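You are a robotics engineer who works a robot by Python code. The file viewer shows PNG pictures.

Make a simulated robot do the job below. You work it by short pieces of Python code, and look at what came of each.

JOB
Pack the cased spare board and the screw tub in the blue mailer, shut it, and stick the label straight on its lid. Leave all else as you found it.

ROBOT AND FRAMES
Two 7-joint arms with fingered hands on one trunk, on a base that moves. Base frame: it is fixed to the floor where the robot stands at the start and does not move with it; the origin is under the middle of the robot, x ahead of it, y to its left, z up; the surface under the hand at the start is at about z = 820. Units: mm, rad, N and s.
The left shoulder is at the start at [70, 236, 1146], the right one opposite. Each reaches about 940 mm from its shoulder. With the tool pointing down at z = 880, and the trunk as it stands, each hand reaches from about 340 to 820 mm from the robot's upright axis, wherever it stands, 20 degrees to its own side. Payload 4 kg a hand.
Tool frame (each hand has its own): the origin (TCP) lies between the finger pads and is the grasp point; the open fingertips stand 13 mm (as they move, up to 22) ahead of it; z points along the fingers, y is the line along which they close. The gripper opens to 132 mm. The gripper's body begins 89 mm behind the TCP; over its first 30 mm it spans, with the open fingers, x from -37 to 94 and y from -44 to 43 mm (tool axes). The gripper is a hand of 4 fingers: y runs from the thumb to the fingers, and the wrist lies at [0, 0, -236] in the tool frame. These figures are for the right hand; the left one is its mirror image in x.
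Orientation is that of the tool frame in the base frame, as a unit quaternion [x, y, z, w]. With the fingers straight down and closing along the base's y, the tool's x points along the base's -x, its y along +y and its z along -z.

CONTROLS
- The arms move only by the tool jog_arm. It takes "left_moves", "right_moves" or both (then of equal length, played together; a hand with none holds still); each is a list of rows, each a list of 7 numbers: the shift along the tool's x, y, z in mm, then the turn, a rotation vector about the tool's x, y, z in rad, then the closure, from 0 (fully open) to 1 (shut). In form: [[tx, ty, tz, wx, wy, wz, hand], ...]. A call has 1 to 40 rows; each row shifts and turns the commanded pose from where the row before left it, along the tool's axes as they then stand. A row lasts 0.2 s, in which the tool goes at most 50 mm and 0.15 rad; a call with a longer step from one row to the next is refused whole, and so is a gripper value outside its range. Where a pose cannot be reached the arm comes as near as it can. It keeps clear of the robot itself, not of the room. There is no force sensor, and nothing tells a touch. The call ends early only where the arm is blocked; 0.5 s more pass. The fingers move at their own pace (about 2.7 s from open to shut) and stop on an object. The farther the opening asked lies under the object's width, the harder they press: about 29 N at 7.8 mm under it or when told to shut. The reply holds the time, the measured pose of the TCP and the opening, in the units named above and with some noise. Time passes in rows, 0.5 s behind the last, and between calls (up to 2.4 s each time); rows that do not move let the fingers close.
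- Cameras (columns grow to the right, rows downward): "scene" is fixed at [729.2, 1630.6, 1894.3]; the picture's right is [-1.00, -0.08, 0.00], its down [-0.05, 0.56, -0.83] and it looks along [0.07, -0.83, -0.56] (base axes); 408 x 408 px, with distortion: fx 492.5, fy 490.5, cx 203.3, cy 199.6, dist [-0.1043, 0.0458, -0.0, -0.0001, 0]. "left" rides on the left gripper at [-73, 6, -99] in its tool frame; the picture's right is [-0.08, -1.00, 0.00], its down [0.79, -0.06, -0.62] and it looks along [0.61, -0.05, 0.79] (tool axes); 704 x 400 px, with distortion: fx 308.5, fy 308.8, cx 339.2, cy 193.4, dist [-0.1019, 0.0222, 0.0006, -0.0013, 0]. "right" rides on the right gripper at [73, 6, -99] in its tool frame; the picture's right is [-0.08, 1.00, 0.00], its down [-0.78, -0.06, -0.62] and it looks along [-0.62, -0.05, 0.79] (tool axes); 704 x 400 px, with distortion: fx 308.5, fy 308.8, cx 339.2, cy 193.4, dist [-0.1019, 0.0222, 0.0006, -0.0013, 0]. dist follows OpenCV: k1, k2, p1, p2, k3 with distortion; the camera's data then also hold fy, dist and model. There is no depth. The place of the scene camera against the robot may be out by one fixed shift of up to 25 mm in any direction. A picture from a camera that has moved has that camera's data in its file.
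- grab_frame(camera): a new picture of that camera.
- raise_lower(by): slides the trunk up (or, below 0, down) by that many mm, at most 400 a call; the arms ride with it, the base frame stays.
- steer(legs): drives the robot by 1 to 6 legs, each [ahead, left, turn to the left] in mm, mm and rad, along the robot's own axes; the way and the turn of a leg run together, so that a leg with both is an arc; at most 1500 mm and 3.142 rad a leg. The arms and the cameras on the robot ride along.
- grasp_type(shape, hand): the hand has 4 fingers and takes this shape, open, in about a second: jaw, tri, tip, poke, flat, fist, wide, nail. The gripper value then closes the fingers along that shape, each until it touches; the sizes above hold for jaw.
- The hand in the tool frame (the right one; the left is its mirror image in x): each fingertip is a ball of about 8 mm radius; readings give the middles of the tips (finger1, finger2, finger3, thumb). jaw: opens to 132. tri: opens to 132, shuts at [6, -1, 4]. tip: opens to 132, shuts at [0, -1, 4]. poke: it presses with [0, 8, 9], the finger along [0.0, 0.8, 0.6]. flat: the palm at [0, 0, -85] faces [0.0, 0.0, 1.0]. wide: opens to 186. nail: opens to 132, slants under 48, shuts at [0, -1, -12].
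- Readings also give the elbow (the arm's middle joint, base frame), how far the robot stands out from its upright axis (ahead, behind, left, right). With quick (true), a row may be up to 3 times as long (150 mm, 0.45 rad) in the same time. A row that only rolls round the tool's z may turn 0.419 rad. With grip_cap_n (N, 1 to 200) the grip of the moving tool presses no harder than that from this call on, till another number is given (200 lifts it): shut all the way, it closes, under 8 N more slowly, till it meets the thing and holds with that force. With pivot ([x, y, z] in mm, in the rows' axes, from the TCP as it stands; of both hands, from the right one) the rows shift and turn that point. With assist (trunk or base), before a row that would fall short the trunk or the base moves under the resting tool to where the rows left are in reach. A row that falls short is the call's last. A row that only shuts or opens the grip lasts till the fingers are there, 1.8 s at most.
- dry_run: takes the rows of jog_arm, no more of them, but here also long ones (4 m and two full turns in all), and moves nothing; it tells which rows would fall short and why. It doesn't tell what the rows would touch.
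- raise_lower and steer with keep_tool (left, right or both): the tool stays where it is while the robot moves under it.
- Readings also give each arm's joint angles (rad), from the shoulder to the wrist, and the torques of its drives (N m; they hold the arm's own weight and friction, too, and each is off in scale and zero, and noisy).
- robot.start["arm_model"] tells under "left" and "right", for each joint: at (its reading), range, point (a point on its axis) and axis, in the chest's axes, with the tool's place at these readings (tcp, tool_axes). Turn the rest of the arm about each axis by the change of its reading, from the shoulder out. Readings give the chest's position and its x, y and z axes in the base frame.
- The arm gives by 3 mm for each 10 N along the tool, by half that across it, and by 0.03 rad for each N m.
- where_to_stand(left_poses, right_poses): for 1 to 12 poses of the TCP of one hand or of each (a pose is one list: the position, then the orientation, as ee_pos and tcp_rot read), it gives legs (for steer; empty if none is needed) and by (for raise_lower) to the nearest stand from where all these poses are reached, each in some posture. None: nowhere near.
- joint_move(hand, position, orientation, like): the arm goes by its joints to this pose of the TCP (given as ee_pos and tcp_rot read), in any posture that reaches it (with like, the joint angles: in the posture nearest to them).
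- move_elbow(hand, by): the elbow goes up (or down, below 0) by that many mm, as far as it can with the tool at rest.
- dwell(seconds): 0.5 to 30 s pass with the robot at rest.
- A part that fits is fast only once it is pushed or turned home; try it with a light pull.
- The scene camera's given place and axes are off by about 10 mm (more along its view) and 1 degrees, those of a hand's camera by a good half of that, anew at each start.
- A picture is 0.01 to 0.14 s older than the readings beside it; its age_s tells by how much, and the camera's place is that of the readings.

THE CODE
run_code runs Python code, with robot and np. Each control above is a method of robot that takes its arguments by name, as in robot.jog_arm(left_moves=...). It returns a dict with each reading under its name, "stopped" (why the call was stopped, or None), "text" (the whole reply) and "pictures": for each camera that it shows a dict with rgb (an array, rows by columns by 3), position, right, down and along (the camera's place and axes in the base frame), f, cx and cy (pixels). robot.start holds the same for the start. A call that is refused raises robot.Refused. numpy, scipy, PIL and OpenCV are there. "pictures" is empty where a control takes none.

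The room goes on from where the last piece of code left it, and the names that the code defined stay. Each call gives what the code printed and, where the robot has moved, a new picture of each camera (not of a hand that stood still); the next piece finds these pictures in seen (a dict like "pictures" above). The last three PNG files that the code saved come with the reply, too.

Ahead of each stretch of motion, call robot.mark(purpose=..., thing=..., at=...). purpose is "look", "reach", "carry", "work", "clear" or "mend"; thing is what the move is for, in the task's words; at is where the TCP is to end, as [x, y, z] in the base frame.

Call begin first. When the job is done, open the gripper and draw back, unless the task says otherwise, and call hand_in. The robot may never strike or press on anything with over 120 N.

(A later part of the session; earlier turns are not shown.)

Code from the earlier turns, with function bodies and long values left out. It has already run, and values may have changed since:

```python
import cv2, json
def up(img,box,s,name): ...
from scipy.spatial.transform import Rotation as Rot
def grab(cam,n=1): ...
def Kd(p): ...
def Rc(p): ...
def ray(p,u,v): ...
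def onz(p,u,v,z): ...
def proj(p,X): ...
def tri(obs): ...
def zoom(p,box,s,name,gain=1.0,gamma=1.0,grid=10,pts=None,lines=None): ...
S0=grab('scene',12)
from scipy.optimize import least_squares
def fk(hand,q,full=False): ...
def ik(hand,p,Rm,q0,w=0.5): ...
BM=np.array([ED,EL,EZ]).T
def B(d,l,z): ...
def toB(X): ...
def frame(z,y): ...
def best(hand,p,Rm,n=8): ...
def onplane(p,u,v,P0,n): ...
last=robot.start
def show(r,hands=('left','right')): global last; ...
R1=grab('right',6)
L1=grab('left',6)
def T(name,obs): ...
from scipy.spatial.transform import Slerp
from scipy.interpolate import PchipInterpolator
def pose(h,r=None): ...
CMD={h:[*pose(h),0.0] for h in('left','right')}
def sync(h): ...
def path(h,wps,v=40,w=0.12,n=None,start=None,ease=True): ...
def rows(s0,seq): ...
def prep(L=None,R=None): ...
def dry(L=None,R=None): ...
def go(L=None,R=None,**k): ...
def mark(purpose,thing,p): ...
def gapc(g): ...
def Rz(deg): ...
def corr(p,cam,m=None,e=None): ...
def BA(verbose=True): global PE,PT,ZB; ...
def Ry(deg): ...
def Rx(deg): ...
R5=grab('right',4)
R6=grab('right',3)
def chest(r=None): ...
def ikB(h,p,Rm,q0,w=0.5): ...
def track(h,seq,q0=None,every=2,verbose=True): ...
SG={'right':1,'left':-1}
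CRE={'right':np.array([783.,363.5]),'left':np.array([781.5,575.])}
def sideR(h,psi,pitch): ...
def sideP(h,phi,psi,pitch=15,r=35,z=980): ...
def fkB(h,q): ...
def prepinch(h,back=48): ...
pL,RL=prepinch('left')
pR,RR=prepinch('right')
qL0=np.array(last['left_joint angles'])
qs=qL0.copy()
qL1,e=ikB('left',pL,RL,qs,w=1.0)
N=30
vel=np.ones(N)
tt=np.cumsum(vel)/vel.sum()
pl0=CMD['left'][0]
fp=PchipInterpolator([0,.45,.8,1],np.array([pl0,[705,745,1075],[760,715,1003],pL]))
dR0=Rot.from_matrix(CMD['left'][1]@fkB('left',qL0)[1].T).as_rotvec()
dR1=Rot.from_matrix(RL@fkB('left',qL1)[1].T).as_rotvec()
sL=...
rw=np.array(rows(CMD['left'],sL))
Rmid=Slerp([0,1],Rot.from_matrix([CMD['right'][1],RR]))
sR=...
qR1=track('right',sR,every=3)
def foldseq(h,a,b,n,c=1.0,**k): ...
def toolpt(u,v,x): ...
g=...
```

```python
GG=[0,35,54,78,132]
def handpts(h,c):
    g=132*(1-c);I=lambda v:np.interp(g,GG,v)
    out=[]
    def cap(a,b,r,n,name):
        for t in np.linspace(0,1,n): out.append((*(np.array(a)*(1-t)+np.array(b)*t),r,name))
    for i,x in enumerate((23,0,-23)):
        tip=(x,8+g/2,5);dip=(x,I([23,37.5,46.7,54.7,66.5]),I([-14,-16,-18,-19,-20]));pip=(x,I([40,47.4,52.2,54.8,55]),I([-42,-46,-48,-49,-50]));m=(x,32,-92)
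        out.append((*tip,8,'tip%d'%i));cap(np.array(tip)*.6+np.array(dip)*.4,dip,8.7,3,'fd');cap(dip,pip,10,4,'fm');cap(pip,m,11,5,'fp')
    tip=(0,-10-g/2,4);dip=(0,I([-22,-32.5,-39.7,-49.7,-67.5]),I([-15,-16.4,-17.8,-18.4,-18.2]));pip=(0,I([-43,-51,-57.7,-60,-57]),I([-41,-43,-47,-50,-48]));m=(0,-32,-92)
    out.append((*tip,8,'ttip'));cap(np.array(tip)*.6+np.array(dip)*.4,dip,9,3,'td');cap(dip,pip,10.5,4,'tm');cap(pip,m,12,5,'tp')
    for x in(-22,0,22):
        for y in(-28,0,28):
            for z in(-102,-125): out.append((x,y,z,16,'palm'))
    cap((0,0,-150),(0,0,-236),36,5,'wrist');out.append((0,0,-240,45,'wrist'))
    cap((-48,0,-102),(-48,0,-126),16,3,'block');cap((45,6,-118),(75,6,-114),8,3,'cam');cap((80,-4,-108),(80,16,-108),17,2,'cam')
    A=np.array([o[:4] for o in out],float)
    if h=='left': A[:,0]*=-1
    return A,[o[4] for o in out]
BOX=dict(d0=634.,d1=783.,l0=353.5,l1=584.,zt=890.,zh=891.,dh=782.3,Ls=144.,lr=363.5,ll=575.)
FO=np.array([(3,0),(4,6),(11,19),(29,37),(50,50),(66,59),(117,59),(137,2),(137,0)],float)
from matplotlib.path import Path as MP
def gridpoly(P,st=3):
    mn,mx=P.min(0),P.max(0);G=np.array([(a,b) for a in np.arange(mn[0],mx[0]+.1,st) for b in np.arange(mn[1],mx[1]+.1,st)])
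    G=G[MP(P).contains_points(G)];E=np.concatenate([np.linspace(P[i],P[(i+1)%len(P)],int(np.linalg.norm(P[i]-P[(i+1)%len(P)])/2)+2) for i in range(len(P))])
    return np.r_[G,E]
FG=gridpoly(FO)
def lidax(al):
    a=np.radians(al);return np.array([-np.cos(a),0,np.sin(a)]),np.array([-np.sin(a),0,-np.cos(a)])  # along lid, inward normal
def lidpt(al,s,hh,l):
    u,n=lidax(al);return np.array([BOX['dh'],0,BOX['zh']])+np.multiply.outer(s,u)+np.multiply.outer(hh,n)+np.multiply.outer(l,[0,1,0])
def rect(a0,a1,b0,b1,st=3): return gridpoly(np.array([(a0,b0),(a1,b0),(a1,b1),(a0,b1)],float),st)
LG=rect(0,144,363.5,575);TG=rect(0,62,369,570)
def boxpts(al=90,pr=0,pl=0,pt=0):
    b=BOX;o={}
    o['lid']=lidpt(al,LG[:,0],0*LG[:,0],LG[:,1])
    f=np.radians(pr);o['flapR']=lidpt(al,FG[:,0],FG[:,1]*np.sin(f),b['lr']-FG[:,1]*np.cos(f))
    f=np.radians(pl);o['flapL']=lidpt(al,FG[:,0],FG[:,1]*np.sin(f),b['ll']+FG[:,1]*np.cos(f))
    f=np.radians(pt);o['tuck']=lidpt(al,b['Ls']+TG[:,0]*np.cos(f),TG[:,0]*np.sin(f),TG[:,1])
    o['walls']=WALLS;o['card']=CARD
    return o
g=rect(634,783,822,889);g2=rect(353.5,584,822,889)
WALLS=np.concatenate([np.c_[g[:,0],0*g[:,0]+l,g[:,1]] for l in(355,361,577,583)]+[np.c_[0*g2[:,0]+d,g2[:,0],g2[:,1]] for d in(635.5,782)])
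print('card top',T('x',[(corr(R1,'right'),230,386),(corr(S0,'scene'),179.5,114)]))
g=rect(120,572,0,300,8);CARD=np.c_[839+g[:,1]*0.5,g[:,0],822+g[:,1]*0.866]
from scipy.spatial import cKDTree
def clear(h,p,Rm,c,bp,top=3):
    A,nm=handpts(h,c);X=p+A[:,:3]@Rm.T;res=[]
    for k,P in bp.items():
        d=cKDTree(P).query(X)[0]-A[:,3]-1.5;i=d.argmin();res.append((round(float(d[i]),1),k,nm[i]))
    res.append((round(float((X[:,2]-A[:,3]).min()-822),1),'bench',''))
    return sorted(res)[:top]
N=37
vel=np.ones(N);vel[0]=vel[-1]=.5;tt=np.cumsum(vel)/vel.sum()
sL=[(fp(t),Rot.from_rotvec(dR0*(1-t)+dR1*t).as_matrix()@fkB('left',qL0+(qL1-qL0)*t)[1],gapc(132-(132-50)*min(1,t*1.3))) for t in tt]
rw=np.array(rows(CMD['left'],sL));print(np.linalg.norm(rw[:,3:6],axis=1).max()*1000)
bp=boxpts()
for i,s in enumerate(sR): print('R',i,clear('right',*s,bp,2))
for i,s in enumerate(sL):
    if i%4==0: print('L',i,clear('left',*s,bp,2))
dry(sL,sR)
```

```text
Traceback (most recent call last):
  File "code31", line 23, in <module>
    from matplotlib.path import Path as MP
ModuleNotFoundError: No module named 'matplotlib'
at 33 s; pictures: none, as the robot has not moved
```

```python
def gridpoly(P,st=3):
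    mn,mx=P.min(0),P.max(0);G=np.array([(a,b) for a in np.arange(mn[0],mx[0]+.1,st) for b in np.arange(mn[1],mx[1]+.1,st)])
    Pf=P.astype(np.float32)
    G=G[[cv2.pointPolygonTest(Pf,(float(a),float(b)),False)>=0 for a,b in G]];E=np.concatenate([np.linspace(P[i],P[(i+1)%len(P)],int(np.linalg.norm(P[i]-P[(i+1)%len(P)])/2)+2) for i in range(len(P))])
    return np.r_[G,E]
FG=gridpoly(FO)
def lidax(al):
    a=np.radians(al);return np.array([-np.cos(a),0,np.sin(a)]),np.array([-np.sin(a),0,-np.cos(a)])
def lidpt(al,s,hh,l):
    u,n=lidax(al);return np.array([BOX['dh'],0,BOX['zh']])+np.multiply.outer(s,u)+np.multiply.outer(hh,n)+np.multiply.outer(l,np.array([0,1.,0]))
def rect(a0,a1,b0,b1,st=3): return gridpoly(np.array([(a0,b0),(a1,b0),(a1,b1),(a0,b1)],float),st)
LG=rect(0,144,363.5,575);TG=rect(0,62,369,570)
def boxpts(al=90,pr=0,pl=0,pt=0):
    b=BOX;o={}
    o['lid']=lidpt(al,LG[:,0],0*LG[:,0],LG[:,1])
    f=np.radians(pr);o['flapR']=lidpt(al,FG[:,0],FG[:,1]*np.sin(f),b['lr']-FG[:,1]*np.cos(f))
    f=np.radians(pl);o['flapL']=lidpt(al,FG[:,0],FG[:,1]*np.sin(f),b['ll']+FG[:,1]*np.cos(f))
    f=np.radians(pt);o['tuck']=lidpt(al,b['Ls']+TG[:,0]*np.cos(f),TG[:,0]*np.sin(f),TG[:,1])
    o['walls']=WALLS;o['card']=CARD
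    return o
g=rect(634,783,822,889);g2=rect(353.5,584,822,889)
WALLS=np.concatenate([np.c_[g[:,0],0*g[:,0]+l,g[:,1]] for l in(355,361,577,583)]+[np.c_[0*g2[:,0]+d,g2[:,0],g2[:,1]] for d in(635.5,782)])
T('card top',[(corr(R1,'right'),230,386),(corr(S0,'scene'),179.5,114)])
g=rect(120,572,0,300,8);CARD=np.c_[839+g[:,1]*0.5,g[:,0],822+g[:,1]*0.866]
from scipy.spatial import cKDTree
def clear(h,p,Rm,c,bp,top=3):
    A,nm=handpts(h,c);X=p+A[:,:3]@Rm.T;res=[]
    for k,P in bp.items():
        d=cKDTree(P).query(X)[0]-A[:,3]-1.5;i=d.argmin();res.append((round(float(d[i]),1),k,nm[i]))
    res.append((round(float((X[:,2]-A[:,3]).min()-822),1),'bench',''))
    return sorted(res)[:top]
N=37
vel=np.ones(N);vel[0]=vel[-1]=.5;tt=np.cumsum(vel)/vel.sum()
sL=[(fp(t),Rot.from_rotvec(dR0*(1-t)+dR1*t).as_matrix()@fkB('left',qL0+(qL1-qL0)*t)[1],gapc(132-(132-50)*min(1,t*1.3))) for t in tt]
rw=np.array(rows(CMD['left'],sL));print(np.linalg.norm(rw[:,3:6],axis=1).max()*1000)
bp=boxpts()
for i,s in enumerate(sR): print('R',i,clear('right',*s,bp,2))
for i,s in enumerate(sL):
    if i%4==0: print('L',i,clear('left',*s,bp,2))
dry(sL,sR)
```

```text
card top [ 981.7  129.2 1087.8] [1.1, 1.1]
140.6561541239051
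R 0 [(11.3, 'lid', 'block'), (14.0, 'walls', 'tp')]
R 1 [(12.7, 'lid', 'block'), (24.7, 'tuck', 'block')]
R 2 [(12.4, 'lid', 'block'), (12.4, 'tuck', 'block')]
R 3 [(10.6, 'tuck', 'block'), (12.3, 'lid', 'block')]
R 4 [(6.8, 'tuck', 'block'), (10.8, 'lid', 'block')]
R 5 [(3.3, 'tuck', 'block'), (9.2, 'lid', 'block')]
R 6 [(11.1, 'lid', 'block'), (11.9, 'tuck', 'block')]
R 7 [(15.9, 'tuck', 'palm'), (18.4, 'flapR', 'block')]
R 8 [(17.0, 'flapR', 'fp'), (17.0, 'lid', 'fp')]
R 9 [(13.6, 'flapR', 'fp'), (17.2, 'lid', 'fp')]
R 10 [(10.5, 'flapR', 'fp'), (29.7, 'lid', 'fp')]
R 11 [(8.3, 'flapR', 'fp'), (40.7, 'lid', 'fm')]
R 12 [(9.5, 'flapR', 'fp'), (50.4, 'lid', 'fm')]
R 13 [(16.3, 'flapR', 'fm'), (57.4, 'lid', 'fm')]
R 14 [(20.9, 'flapR', 'fm'), (62.3, 'lid', 'fm')]
R 15 [(24.5, 'flapR', 'fm'), (67.0, 'lid', 'tip0')]
R 16 [(26.5, 'flapR', 'fm'), (69.9, 'lid', 'tip0')]
R 17 [(24.7, 'flapR', 'tip0'), (73.9, 'lid', 'tip0')]
R 18 [(22.4, 'flapR', 'tip0'), (78.3, 'lid', 'tip0')]
R 19 [(23.8, 'flapR', 'tip0'), (82.5, 'lid', 'tip0')]
R 20 [(25.3, 'flapR', 'tip0'), (83.4, 'lid', 'tip0')]
R 21 [(28.8, 'flapR', 'tip0'), (79.3, 'card', 'fm')]
R 22 [(28.3, 'flapR', 'ttip'), (72.9, 'card', 'fm')]
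L 0 [(110.2, 'tuck', 'ttip'), (139.4, 'lid', 'ttip')]
L 4 [(108.6, 'tuck', 'ttip'), (129.8, 'flapL', 'ttip')]
L 8 [(120.8, 'flapL', 'ttip'), (129.5, 'tuck', 'ttip')]
L 12 [(120.7, 'flapL', 'ttip'), (159.6, 'tuck', 'ttip')]
L 16 [(125.8, 'flapL', 'ttip'), (167.7, 'tuck', 'tip2')]
L 20 [(112.7, 'flapL', 'tip2'), (139.4, 'tuck', 'tip2')]
L 24 [(76.2, 'flapL', 'tip2'), (123.2, 'lid', 'tip2')]
L 28 [(59.5, 'flapL', 'tip1'), (112.4, 'lid', 'tip0')]
L 32 [(38.3, 'flapL', 'tip0'), (94.5, 'lid', 'tip0')]
L 36 [(29.6, 'flapL', 'ttip'), (75.3, 'lid', 'ttip')]
every row is in reach
left fingertips at the last pose, as now bent (base frame): [[1020.0, 361.0, 1004.0], [1021.0, 366.0, 982.0], [1022.0, 372.0, 959.0], [873.0, 389.0, 982.0]]
right fingertips at the last pose, as now bent (base frame): [[861.0, 9.0, 1003.0], [859.0, 3.0, 981.0], [856.0, -1.0, 959.0], [800.0, 34.0, 981.0]]
at 33 s; pictures: scene
```

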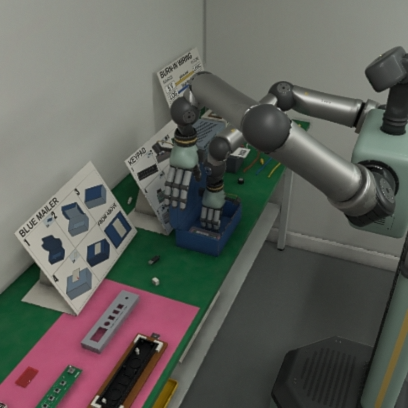

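```python
sR=path('right',[((702,437,890),None,None),((680,425,945),Rmid(.08).as_matrix(),None),((676,305,975),Rmid(.5).as_matrix(),gapc(50)),((742,252,982),Rmid(.9).as_matrix(),None),(pR,RR,None)],v=30,w=0.11,n=26)
print(min(clear('right',*s,bp,1)[0] for s in sR))
mark('reach','side flaps of the blue mailer',pR)
r=go(sL,sR)
R9=grab('right',4);L9=grab('left',4)
```

```text
(11.1, 'lid', 'block')
t 41.5 stopped None
left B [783.7 659.8 983.6] gap 50.2 jaw z [0.166, -0.95, -0.266] y [0.985, 0.172, 0.003]
   q [0.981, 0.846, -0.838, 1.136, -1.161, 0.775, 2.014] elbowB [ 430.1  935.9 1105.4] tq [20.8, 6.53, 6.89, 2.27, 0.6, 1.13, -0.25]
right B [780.8 272.6 980.1] gap 48.5 jaw z [0.171, 0.951, -0.257] y [0.984, -0.177, 0.002]
   q [1.161, 0.915, -1.295, 1.272, -0.656, 0.902, 2.361] elbowB [ 417.2  -39.8 1138.9] tq [14.99, 3.39, 8.38, 2.15, 1.76, 0.47, -0.04]
   err [ 1.9 -2.6  2.4] [ 7. -2. -2.] mrad; rows 37
   err [-2.5 -3.4 -1.1] [ 1. -2. -3.] mrad; rows 26
at 42 s; pictures: scene, right, left
```

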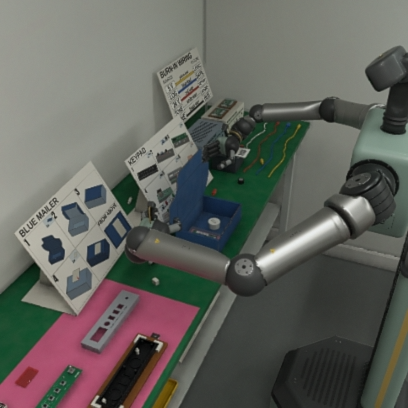

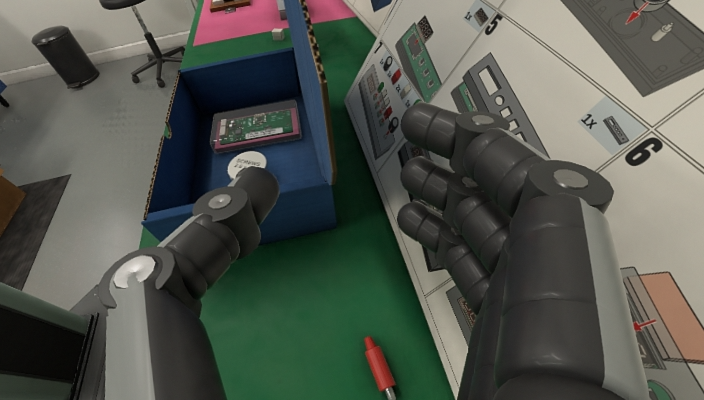

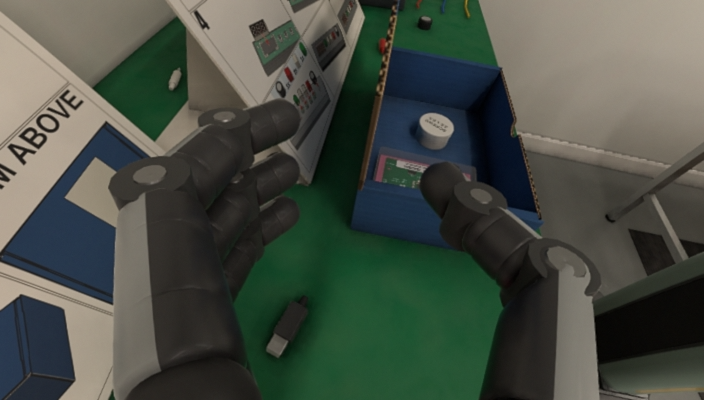

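```python
def seg(a,b,n=8): return np.linspace(a,b,n)
def boxlines(al=90,pr=0,pl=0,pt=0):
    b=BOX;Ls=[]
    c=[(b['d0'],b['l0']),(b['d1'],b['l0']),(b['d1'],b['l1']),(b['d0'],b['l1'])]
    for i in range(4):
        for z in(822,b['zt']): Ls.append(seg([*c[i],z],[*c[(i+1)%4],z]))
        Ls.append(seg([*c[i],822],[*c[i],b['zt']]))
    def poly(P): 
        for i in range(len(P)-1): Ls.append(seg(P[i],P[i+1],5))
    poly(lidpt(al,np.array([0,144,144,0.]),np.zeros(4),np.array([b['lr'],b['lr'],b['ll'],b['ll']])))
    f=np.radians(pr);poly(lidpt(al,FO[:,0],FO[:,1]*np.sin(f),b['lr']-FO[:,1]*np.cos(f)))
    f=np.radians(pl);poly(lidpt(al,FO[:,0],FO[:,1]*np.sin(f),b['ll']+FO[:,1]*np.cos(f)))
    f=np.radians(pt);t=np.array([0,50,62,62,50,0.]);poly(lidpt(al,144+t*np.cos(f),t*np.sin(f),np.array([369,369,385,554,570,570.])))
    return Ls
def overlay(p,cam,box,s,name,st,gain=1.5,gamma=.75,grid=20):
    c=corr(p,cam);LL=[]
    for L in boxlines(*st):
        X=L@BM.T;Y=(X-c['position'])@Rc(c).T
        ok=(Y[:,2]>15)&(np.hypot(Y[:,0],Y[:,1])<1.7*Y[:,2])
        if ok.sum()>1: LL.append(proj(c,X[ok]))
    zoom(p,box,s,name,gain=gain,gamma=gamma,grid=grid,lines=LL)
overlay(R9,'right',(120,0,400,270),4,'a.png',(90,0,0,0))
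overlay(L9,'left',(320,0,570,270),4,'b.png',(90,0,0,0))
zoom(L9,(0,80,200,400),3,'c.png',gain=1.3)
```

```text
at 42 s; pictures: a.png, b.png, c.png
```

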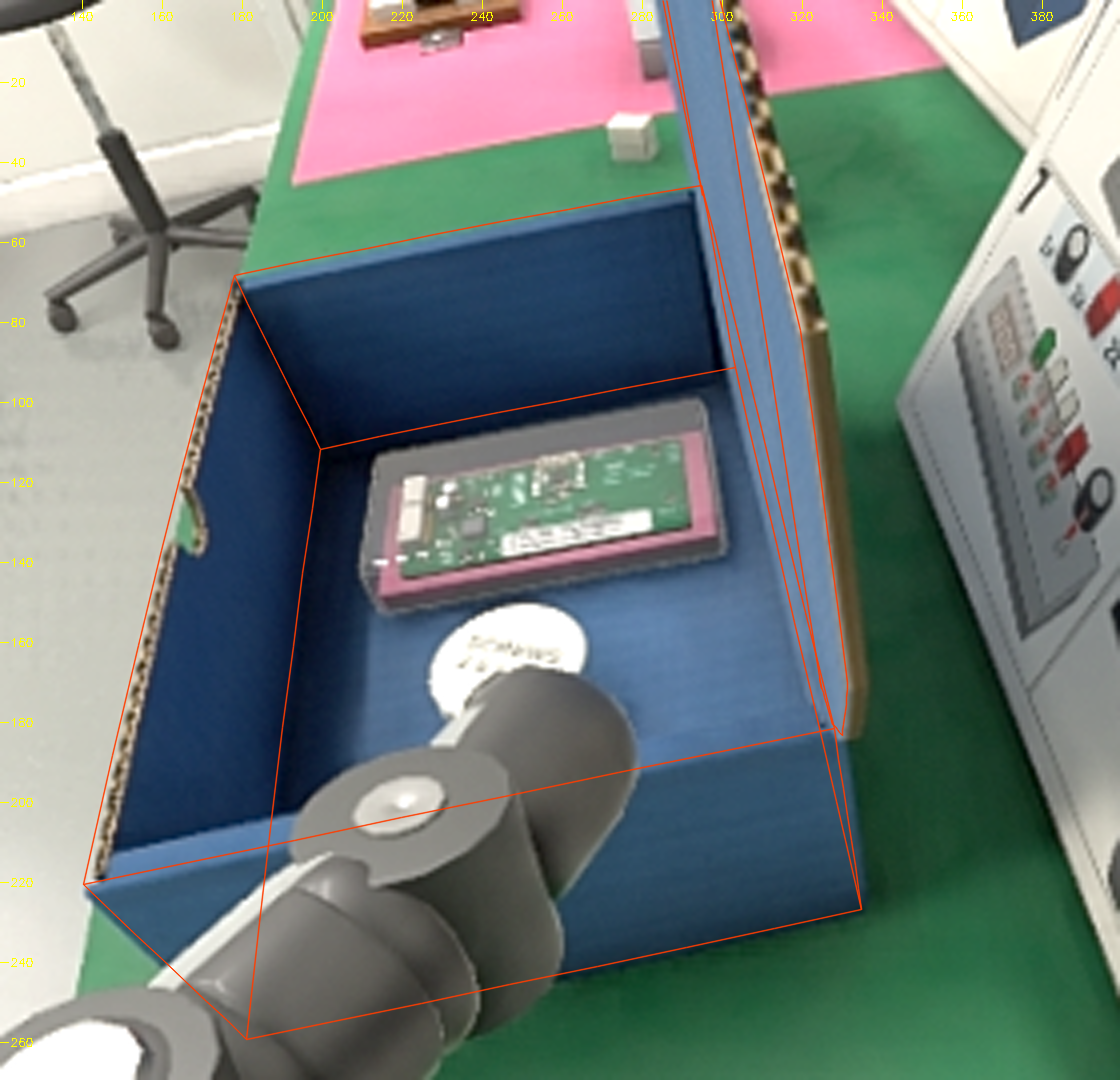

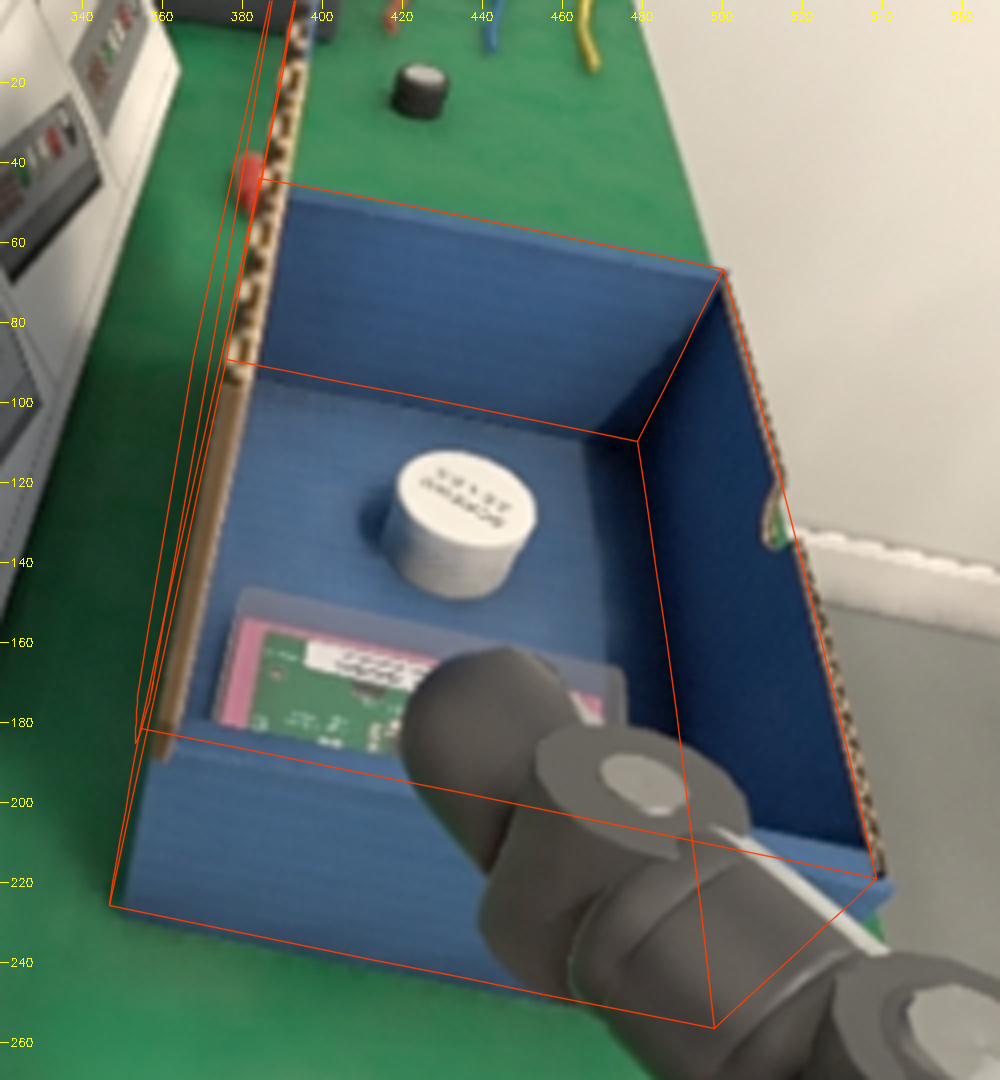

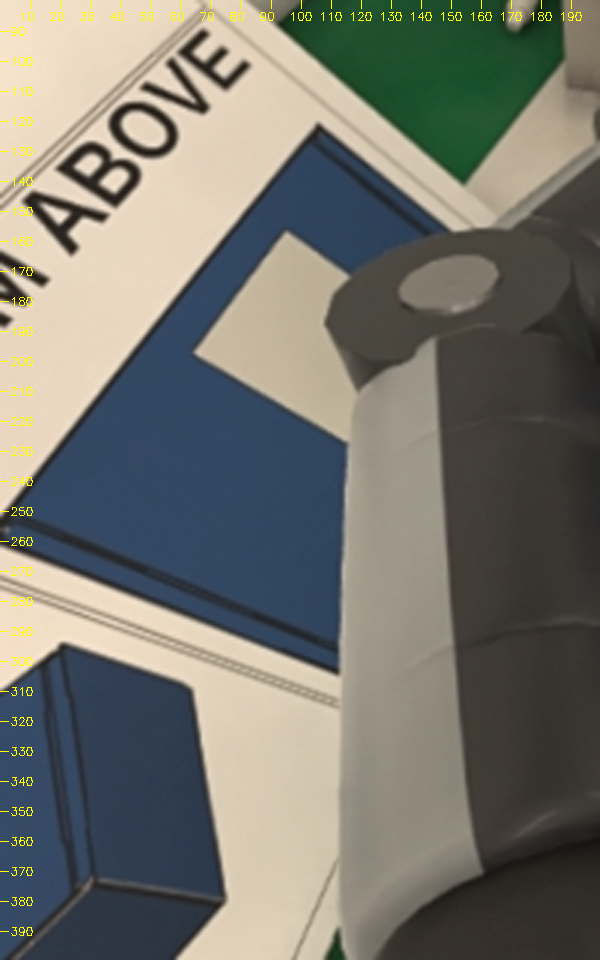

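```python
CRE={'right':np.array([783.5,363.5]),'left':np.array([781.,576.])}
for h in CMD: CMD[h][0]=CMD[h][0]+0.7*(pose(h)[0]-CMD[h][0])
S={}
for h in('left','right'):
    p,Rm=sideP(h,0,80)
    S[h]=path(h,[(p,Rm,gapc(22))],n=4)+[(p,Rm,gapc(14)),(p,Rm,gapc(7)),(p,Rm,1.0)]
    print([clear(h,*s,bp,1) for s in S[h]])
mark('reach','side flaps of the blue mailer',S['right'][-1][0])
r=go(S['left'],S['right'],grip_cap_n=5)
print(r['left_fingertips'],r['right_fingertips'])
```

```text
[[(23.2, 'flapL', 'ttip')], [(17.1, 'flapL', 'tip1')], [(10.5, 'flapL', 'tip2')], [(8.0, 'flapL', 'tip2')], [(4.0, 'flapL', 'tip2')], [(0.7, 'flapL', 'tip2')], [(-2.8, 'flapL', 'tip2')]]
[[(25.2, 'flapR', 'ttip')], [(17.1, 'flapR', 'ttip')], [(11.7, 'flapR', 'ttip')], [(9.1, 'flapR', 'ttip')], [(5.2, 'flapR', 'ttip')], [(1.7, 'flapR', 'ttip')], [(-1.7, 'flapR', 'ttip')]]
t 45.6 stopped None
left B [780.4 613.5 980. ] gap 0.3 jaw z [0.168, -0.95, -0.263] y [0.985, 0.172, 0.005]
   q [0.906, 0.801, -0.761, 1.248, -1.096, 0.663, 2.103] elbowB [ 425.9  925.2 1086.1] tq [20.56, 6.0, 7.27, 3.02, 0.7, 1.02, -0.15]
right B [783.6 324.3 983.7] gap 1.8 jaw z [0.17, 0.951, -0.258] y [0.984, -0.175, 0.003]
   q [1.122, 0.859, -1.237, 1.342, -0.635, 0.782, 2.412] elbowB [ 424.5  -24.9 1127.2] tq [14.92, 2.99, 8.42, 2.37, 2.06, 0.42, 0.03]
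   err [-0.8 -2.  -1.2] [ 5. -4. -1.] mrad; rows 7
   err [-0.1  0.3  2.5] [ 0. -3. -2.] mrad; rows 7
[[-23.3, 5.7, 5.4], [-0.3, 7.5, 6.7], [23.2, 7.7, 5.2], [0.3, -9.9, 3.0]] [[23.4, 6.8, 4.9], [-0.3, 7.9, 5.4], [-23.0, 9.3, 5.3], [0.8, -10.0, 2.6]]
at 46 s; pictures: scene, right, left
```

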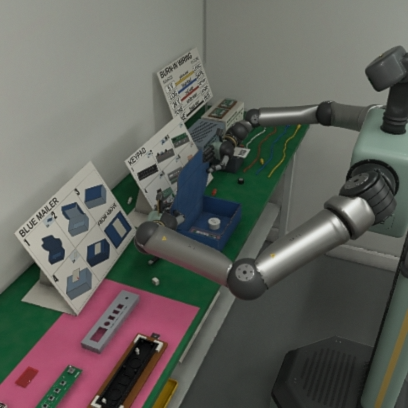

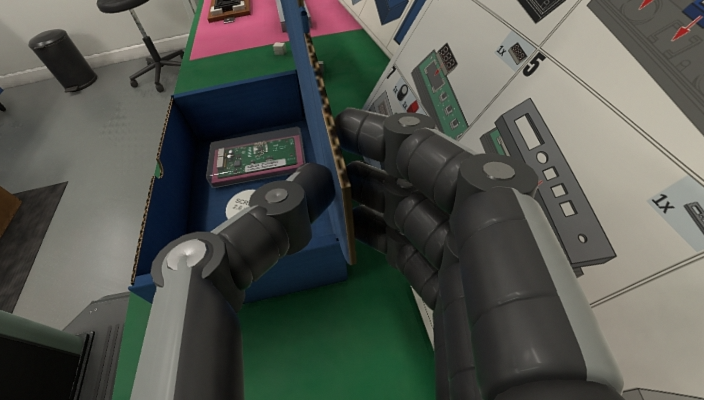

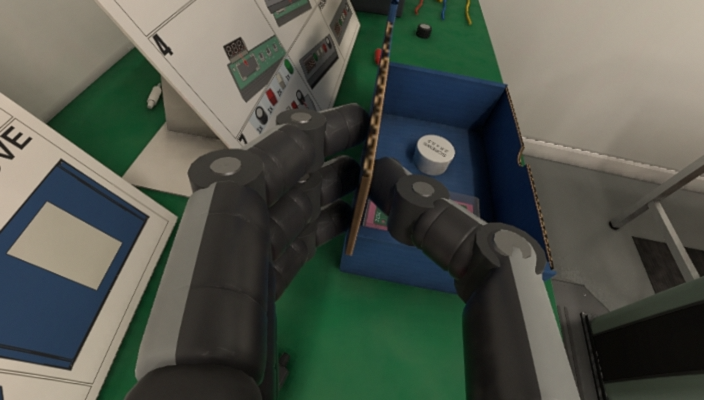

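```python
L10=grab('left',3)
sL=foldseq('left',0,60,7);sR=foldseq('right',0,60,7)
dry(sL,sR)
mark('work','side flaps of the blue mailer',sR[-1][0])
r=go(sL,sR)
print(r['left_fingertips'],r['right_fingertips'])
R11=grab('right',3);L11=grab('left',3)
overlay(R11,'right',(100,0,540,330),3,'a.png',(90,60,60,0))
overlay(L11,'left',(160,0,600,330),3,'b.png',(90,60,60,0))
```

```text
every row is in reach
left fingertips at the last pose, as now bent (base frame): [[906.0, 326.0, 1002.0], [905.0, 331.0, 979.0], [902.0, 338.0, 957.0], [888.0, 325.0, 980.0]]
right fingertips at the last pose, as now bent (base frame): [[833.0, 88.0, 1004.0], [828.0, 85.0, 982.0], [823.0, 82.0, 959.0], [819.0, 101.0, 982.0]]
t 47.5 stopped None
left B [745.6 597.9 981.5] gap 0.3 jaw z [0.742, -0.618, -0.258] y [0.641, 0.767, 0.006]
   q [0.183, 0.864, -0.337, 2.082, -0.452, -0.253, 2.534] elbowB [ 284.5  947.5 1003.8] tq [13.22, 6.29, 4.54, 6.93, 1.14, 1.71, -0.24]
right B [749.  340.1 983.7] gap 1.4 jaw z [0.738, 0.623, -0.26] y [0.645, -0.764, -0.002]
   q [0.686, 1.061, -1.04, 2.068, -0.106, -0.262, 2.71] elbowB [ 331.5  -68.  1085.7] tq [10.05, 2.87, 6.58, 6.1, 1.89, 1.14, 0.09]
   err [-2.5  0.9  0.3] [ 4. -4.  8.] mrad; rows 7
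   err [-1.5 -2.3  2.5] [ 1.  2. -3.] mrad; rows 7
[[-22.7, 7.6, 6.3], [-0.1, 7.7, 6.7], [23.4, 8.6, 5.5], [0.3, -8.1, 3.0]] [[23.7, 8.5, 5.0], [-0.1, 9.1, 5.6], [-23.0, 11.4, 5.8], [0.3, -7.9, 2.0]]
at 47 s; pictures: scene, right, left, a.png, b.png
```

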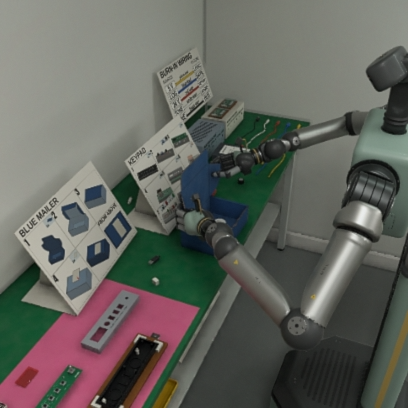

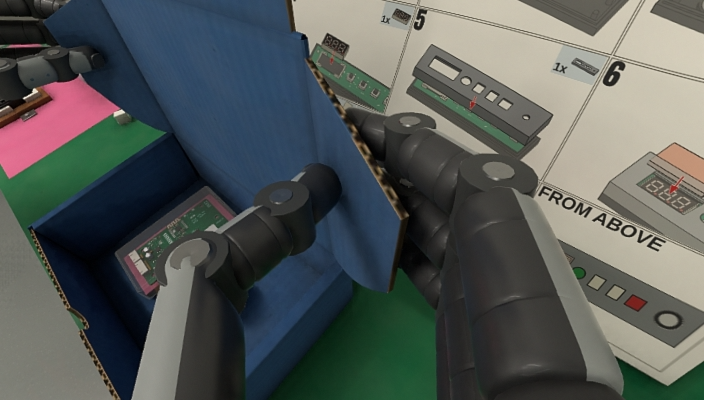

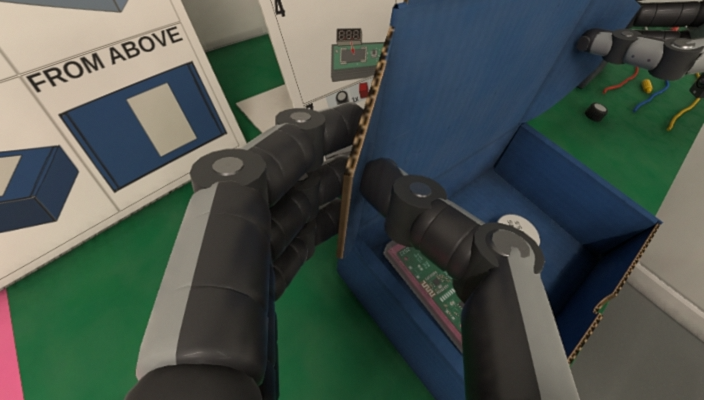

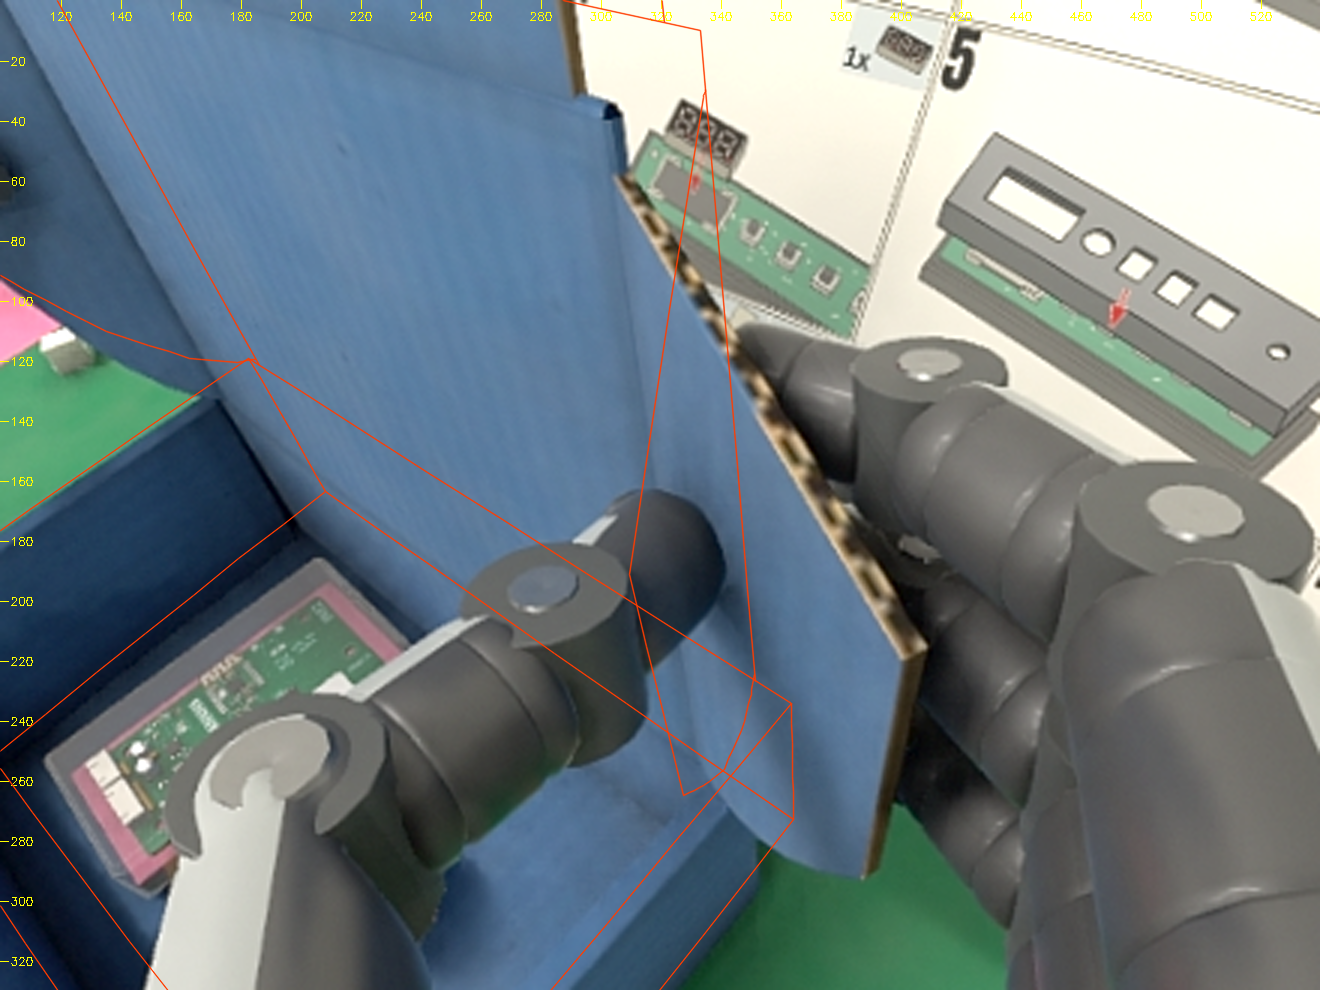

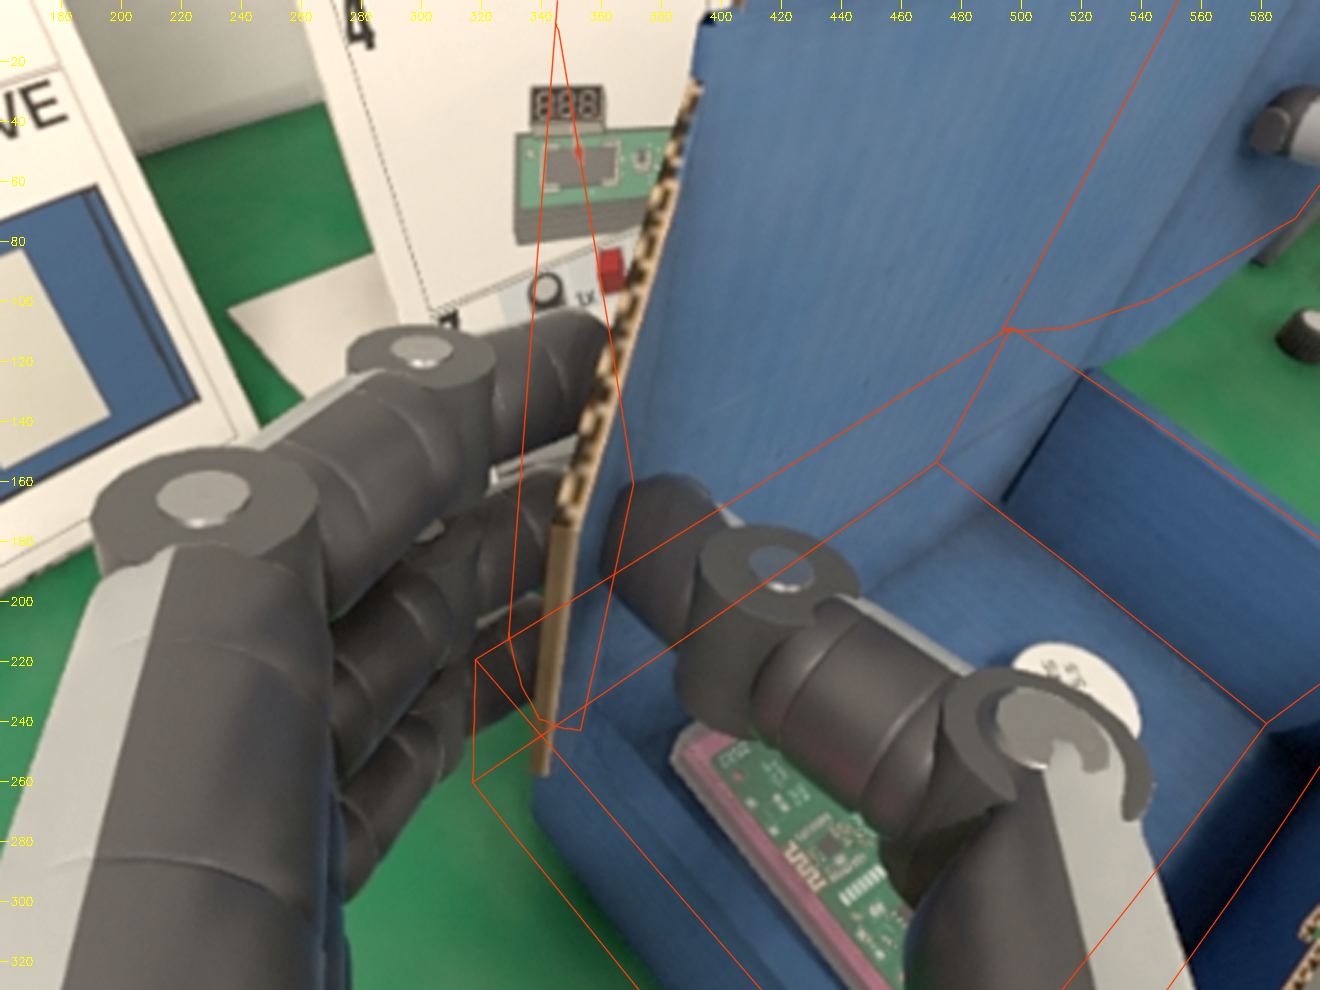

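```python
DIM=dict(D=147.,W=230.,H=68.,tw=8.,Wl=212.,Ls=144.,zh=891.,F=59.,s1=66.,s2=117.,s3=137.,Tk=62.)
ST0=dict(d=782.3,l=469.3,yaw=0.7,al=90.,pr=0.,pl=0.,pt=0.)
def loc2B(st,X):
    return np.array(X,float)@Rz(st['yaw']).T+np.array([st['d'],st['l'],0])
def lidloc(st,s,hh,l,D=None):
    D=D or DIM;u,n=lidax(st['al'])
    return np.array([0,0,D['zh']])+np.multiply.outer(s,u)+np.multiply.outer(hh,n)+np.multiply.outer(l,np.array([0,1.,0]))
def flaploc(st,side,s,hh,D=None):
    D=D or DIM;f=np.radians(st['pr' if side<0 else 'pl']);hh=np.array(hh,float)
    return lidloc(st,np.array(s,float),hh*np.sin(f),side*(D['Wl']/2+hh*np.cos(f)),D)
def tuckloc(st,t,l,D=None):
    D=D or DIM;f=np.radians(st['pt']);t=np.array(t,float)
    return lidloc(st,D['Ls']+t*np.cos(f),t*np.sin(f),np.array(l,float),D)
def kp(name,st,D=None):
    D=D or DIM;k,sd=name.split('_');s=-1 if sd=='R' else 1;zt=822+D['H']
    X={'Ft':lambda:[-D['D'],s*D['W']/2,zt],'Fb':lambda:[-D['D'],s*D['W']/2,822],'Bt':lambda:[1.5,s*D['W']/2,zt],'Bb':lambda:[1.5,s*D['W']/2,822],
       'iBt':lambda:[-1.5,s*(D['W']/2-D['tw']),zt],'iBb':lambda:[-1.5,s*(D['W']/2-D['tw']),825],'iFt':lambda:[-D['D']+3,s*(D['W']/2-D['tw']),zt],
       'lid':lambda:lidloc(st,D['Ls'],0,s*D['Wl']/2,D),'f3':lambda:flaploc(st,s,D['s3'],2,D),'f2':lambda:flaploc(st,s,D['s2'],D['F'],D),'f1':lambda:flaploc(st,s,D['s1'],D['F'],D),
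       'tk0':lambda:tuckloc(st,0,s*100.5,D)}[k]()
    return loc2B(st,X)
def fitstate(obs,st0,free,lines=(),verbose=True):
    """obs: (picture,cam,{name:uv}); lines: (picture,cam,fun(st)->two 3D points,[uv..])"""
    cs_=[corr(p,c) for p,c,_ in obs];cl_=[corr(p,c) for p,c,_,_ in lines]
    rays=[[(toB(o),toB(r_)) for o,r_ in[ray(c,*uv) for uv in L[3]]] for c,L in zip(cl_,lines)]
    def f(x):
        st=dict(st0);st.update(zip(free,x));res=[]
        for c,(_,_,o) in zip(cs_,obs): res.append((proj(c,np.array([kp(n,st) for n in o])@BM.T)-np.array(list(o.values()))).ravel())
        for rr,L in zip(rays,lines):
            a,b=L[2](st);n=np.cross(a-rr[0][0],b-rr[0][0]);n/=np.linalg.norm(n);res.append([310*(n@r_) for _,r_ in rr])
        return np.concatenate(res)
    s=least_squares(f,[st0[k] for k in free],loss='soft_l1',f_scale=2)
    st=dict(st0);st.update(zip(free,map(float,s.x)))
    if verbose: print({k:round(v,1) for k,v in st.items()});print(s.fun.round(1))
    return st
o11=[(R11,'right',{'iBt_L':(172,133),'iBb_L':(200,180),'Ft_L':(30,228),'lid_R':(304,37),'f3_R':(307,58),'f2_R':(405,215),'f1_R':(390,292)}),
(L11,'left',{'iBt_R':(523,124),'iBb_R':(494,167),'Ft_R':(660,222),'f3_L':(391,27),'f2_L':(348,173),'f1_L':(340,258),'lid_L':(395,5)})]
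ST=fitstate(o11,ST0,['d','l','yaw','al','pr','pl'])
for h in('right','left'):
    p,Rm=pose(h);tp=np.array(last[h+'_fingertips']);X=p+tp@Rm.T
    print(h,(X-[ST['d'],ST['l'],0])@Rz(ST['yaw']))
```

```text
{'d': 760.7, 'l': 464.4, 'yaw': -1.4, 'al': 91.4, 'pr': 23.1, 'pl': 41.2, 'pt': 0.0}
[-0.3  2.  -1.2 -2.9 -4.2  2.2 -0.4  0.1  2.   2.8  1.3 13.3  1.   5.3
 -6.9  0.2 -5.5  0.  -1.7 -1.3 -8.4 -3.8  0.2  9.3 -1.5  5.7 -8.7 -4.9]
right [[   5.2 -123.7 1005.3]
 [   1.3 -127.8  982.1]
 [  -1.5 -133.3  960. ]
 [ -12.5 -117.4  983.5]]
left [[  -4.4  131.5 1001.8]
 [  -8.5  135.1  979.9]
 [ -13.6  140.4  957.5]
 [ -21.3  125.   980.4]]
at 47 s; pictures: none, as the robot has not moved
```

```python
def loc2B(st,X):
    X=np.array(X,float)-[0,0,822]
    return X@(Rz(st['yaw'])@Ry(st.get('pitch',0))@Rx(st.get('roll',0))).T+np.array([st['d'],st['l'],822+st.get('z',0)])
def B2loc(st,X):
    return (np.array(X,float)-np.array([st['d'],st['l'],822+st.get('z',0)]))@(Rz(st['yaw'])@Ry(st.get('pitch',0))@Rx(st.get('roll',0)))+[0,0,822]
ST0.update(pitch=0.,roll=0.,z=0.);ST.update(pitch=0.,roll=0.,z=0.)
o0=[(R1,'right',{'iBt_L':(619,89),'iBb_L':(580.5,71),'iBt_R':(431.5,103),'Bb_R':(410,88),'f1_R':(387,135),'f2_R':(395.5,165.5),'f3_R':(478.5,173.5),'lid_R':(484,180)}),
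(L1,'left',{'Ft_L':(446.5,98.5),'Fb_L':(433,80),'Ft_R':(618.5,114.5)}),
(R9,'right',{'Ft_L':(178,68.3),'Ft_R':(140.3,221),'Bb_R':(336,226.5),'iBt_L':(292.5,50),'iBb_L':(300,93),'f2_R':(324,82),'f1_R':(334,172),'f3_R':(302,-3)}),
(L9,'left',{'Ft_R':(501,67),'Ft_L':(543,221.5),'Bb_L':(350,228),'f2_L':(379,95.5),'f1_L':(361,182),'f3_L':(393,16)}),
(R5,'right',{'iBb_R':(148,221),'iBt_R':(92,304)}),(R6,'right',{'iBt_R':(38,382)})]
del o0[2][2]['f3_R']
zoom(R11,(10,0,440,340),3,'a.png',gain=2,gamma=.75,grid=20)
zoom(L11,(300,0,704,400),3,'b.png',gain=2,gamma=.75,grid=20)
def jointfit(sets,dfree):
    cs_=[[corr(p,c) for p,c,_ in o] for o,_,_ in sets]
    x0=[DIM[k] for k in dfree]+[st[k] for _,st,fr in sets for k in fr]
    def unp(x):
        D=dict(DIM);D.update(zip(dfree,map(float,x)));i=len(dfree);sts=[]
        for _,st,fr in sets:
            s=dict(st);s.update(zip(fr,map(float,x[i:i+len(fr)])));i+=len(fr);sts.append(s)
        return D,sts
    def f(x,det=False):
        D,sts=unp(x);res=[]
        for (obs,_,_),st,cc in zip(sets,sts,cs_):
            for c,(_,_,o) in zip(cc,obs):
                e=proj(c,np.array([kp(n,st,D) for n in o])@BM.T)-np.array(list(o.values()));res.append(e.ravel())
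                if det: print({n:v.round(1).tolist() for n,v in zip(o,e)})
        return np.concatenate(res)
    s=least_squares(f,x0,loss='soft_l1',f_scale=1.5);f(s.x,True);D,sts=unp(s.x)
    for o in[D]+sts: print({k:round(v,1) for k,v in o.items()})
    return D,sts
D_,sts=jointfit([(o0,ST0,['d','l','yaw','al','pr','pl']),(o11,ST,['d','l','yaw','al','pr','pl','pitch','roll','z'])],['D','W','H','tw','Wl','Ls','F','s1','s2','s3'])
```

```text
{'iBt_L': [-0.4, -0.7], 'iBb_L': [1.6, 0.1], 'iBt_R': [-0.8, -1.4], 'Bb_R': [0.9, -3.2], 'f1_R': [3.4, -1.9], 'f2_R': [4.7, -0.6], 'f3_R': [-0.2, -1.9], 'lid_R': [0.3, -3.5]}
{'Ft_L': [-0.8, 0.8], 'Fb_L': [-1.2, 0.5], 'Ft_R': [0.3, 0.0]}
{'Ft_L': [-1.4, 0.2], 'Ft_R': [0.8, 0.7], 'Bb_R': [-0.7, -0.0], 'iBt_L': [-1.3, -1.6], 'iBb_L': [-0.2, -0.4], 'f2_R': [0.8, 0.9], 'f1_R': [0.3, 0.0]}
{'Ft_R': [-1.5, -1.0], 'Ft_L': [-2.0, -2.0], 'Bb_L': [-1.1, -0.0], 'f2_L': [-0.5, -1.5], 'f1_L': [1.7, -2.5], 'f3_L': [-0.8, -22.1]}
{'iBb_R': [-1.5, 1.0], 'iBt_R': [4.5, -2.8]}
{'iBt_R': [0.8, 3.5]}
{'iBt_L': [-1.8, 1.4], 'iBb_L': [0.0, -3.9], 'Ft_L': [-1.7, 6.3], 'lid_R': [-2.5, -0.6], 'f3_R': [0.0, 1.1], 'f2_R': [0.6, 0.8], 'f1_R': [0.5, 1.9]}
{'iBt_R': [-1.5, -4.3], 'iBb_R': [-2.5, -5.1], 'Ft_R': [-0.0, -2.5], 'f3_L': [-1.4, -0.4], 'f2_L': [0.1, -0.5], 'f1_L': [0.0, 0.3], 'lid_L': [-1.6, 0.3]}
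{'D': 146.9, 'W': 232.0, 'H': 68.3, 'tw': 7.8, 'Wl': 207.3, 'Ls': 139.4, 'zh': 891.0, 'F': 57.0, 's1': 58.7, 's2': 113.2, 's3': 132.7, 'Tk': 62.0}
{'d': 780.5, 'l': 469.9, 'yaw': 0.7, 'al': 90.6, 'pr': -1.1, 'pl': 1.9, 'pt': 0.0, 'pitch': 0.0, 'roll': 0.0, 'z': 0.0}
{'d': 762.1, 'l': 460.8, 'yaw': -1.3, 'al': 94.2, 'pr': 21.4, 'pl': 37.4, 'pt': 0.0, 'pitch': -2.3, 'roll': -0.6, 'z': 3.6}
at 47 s; pictures: a.png, b.png
```

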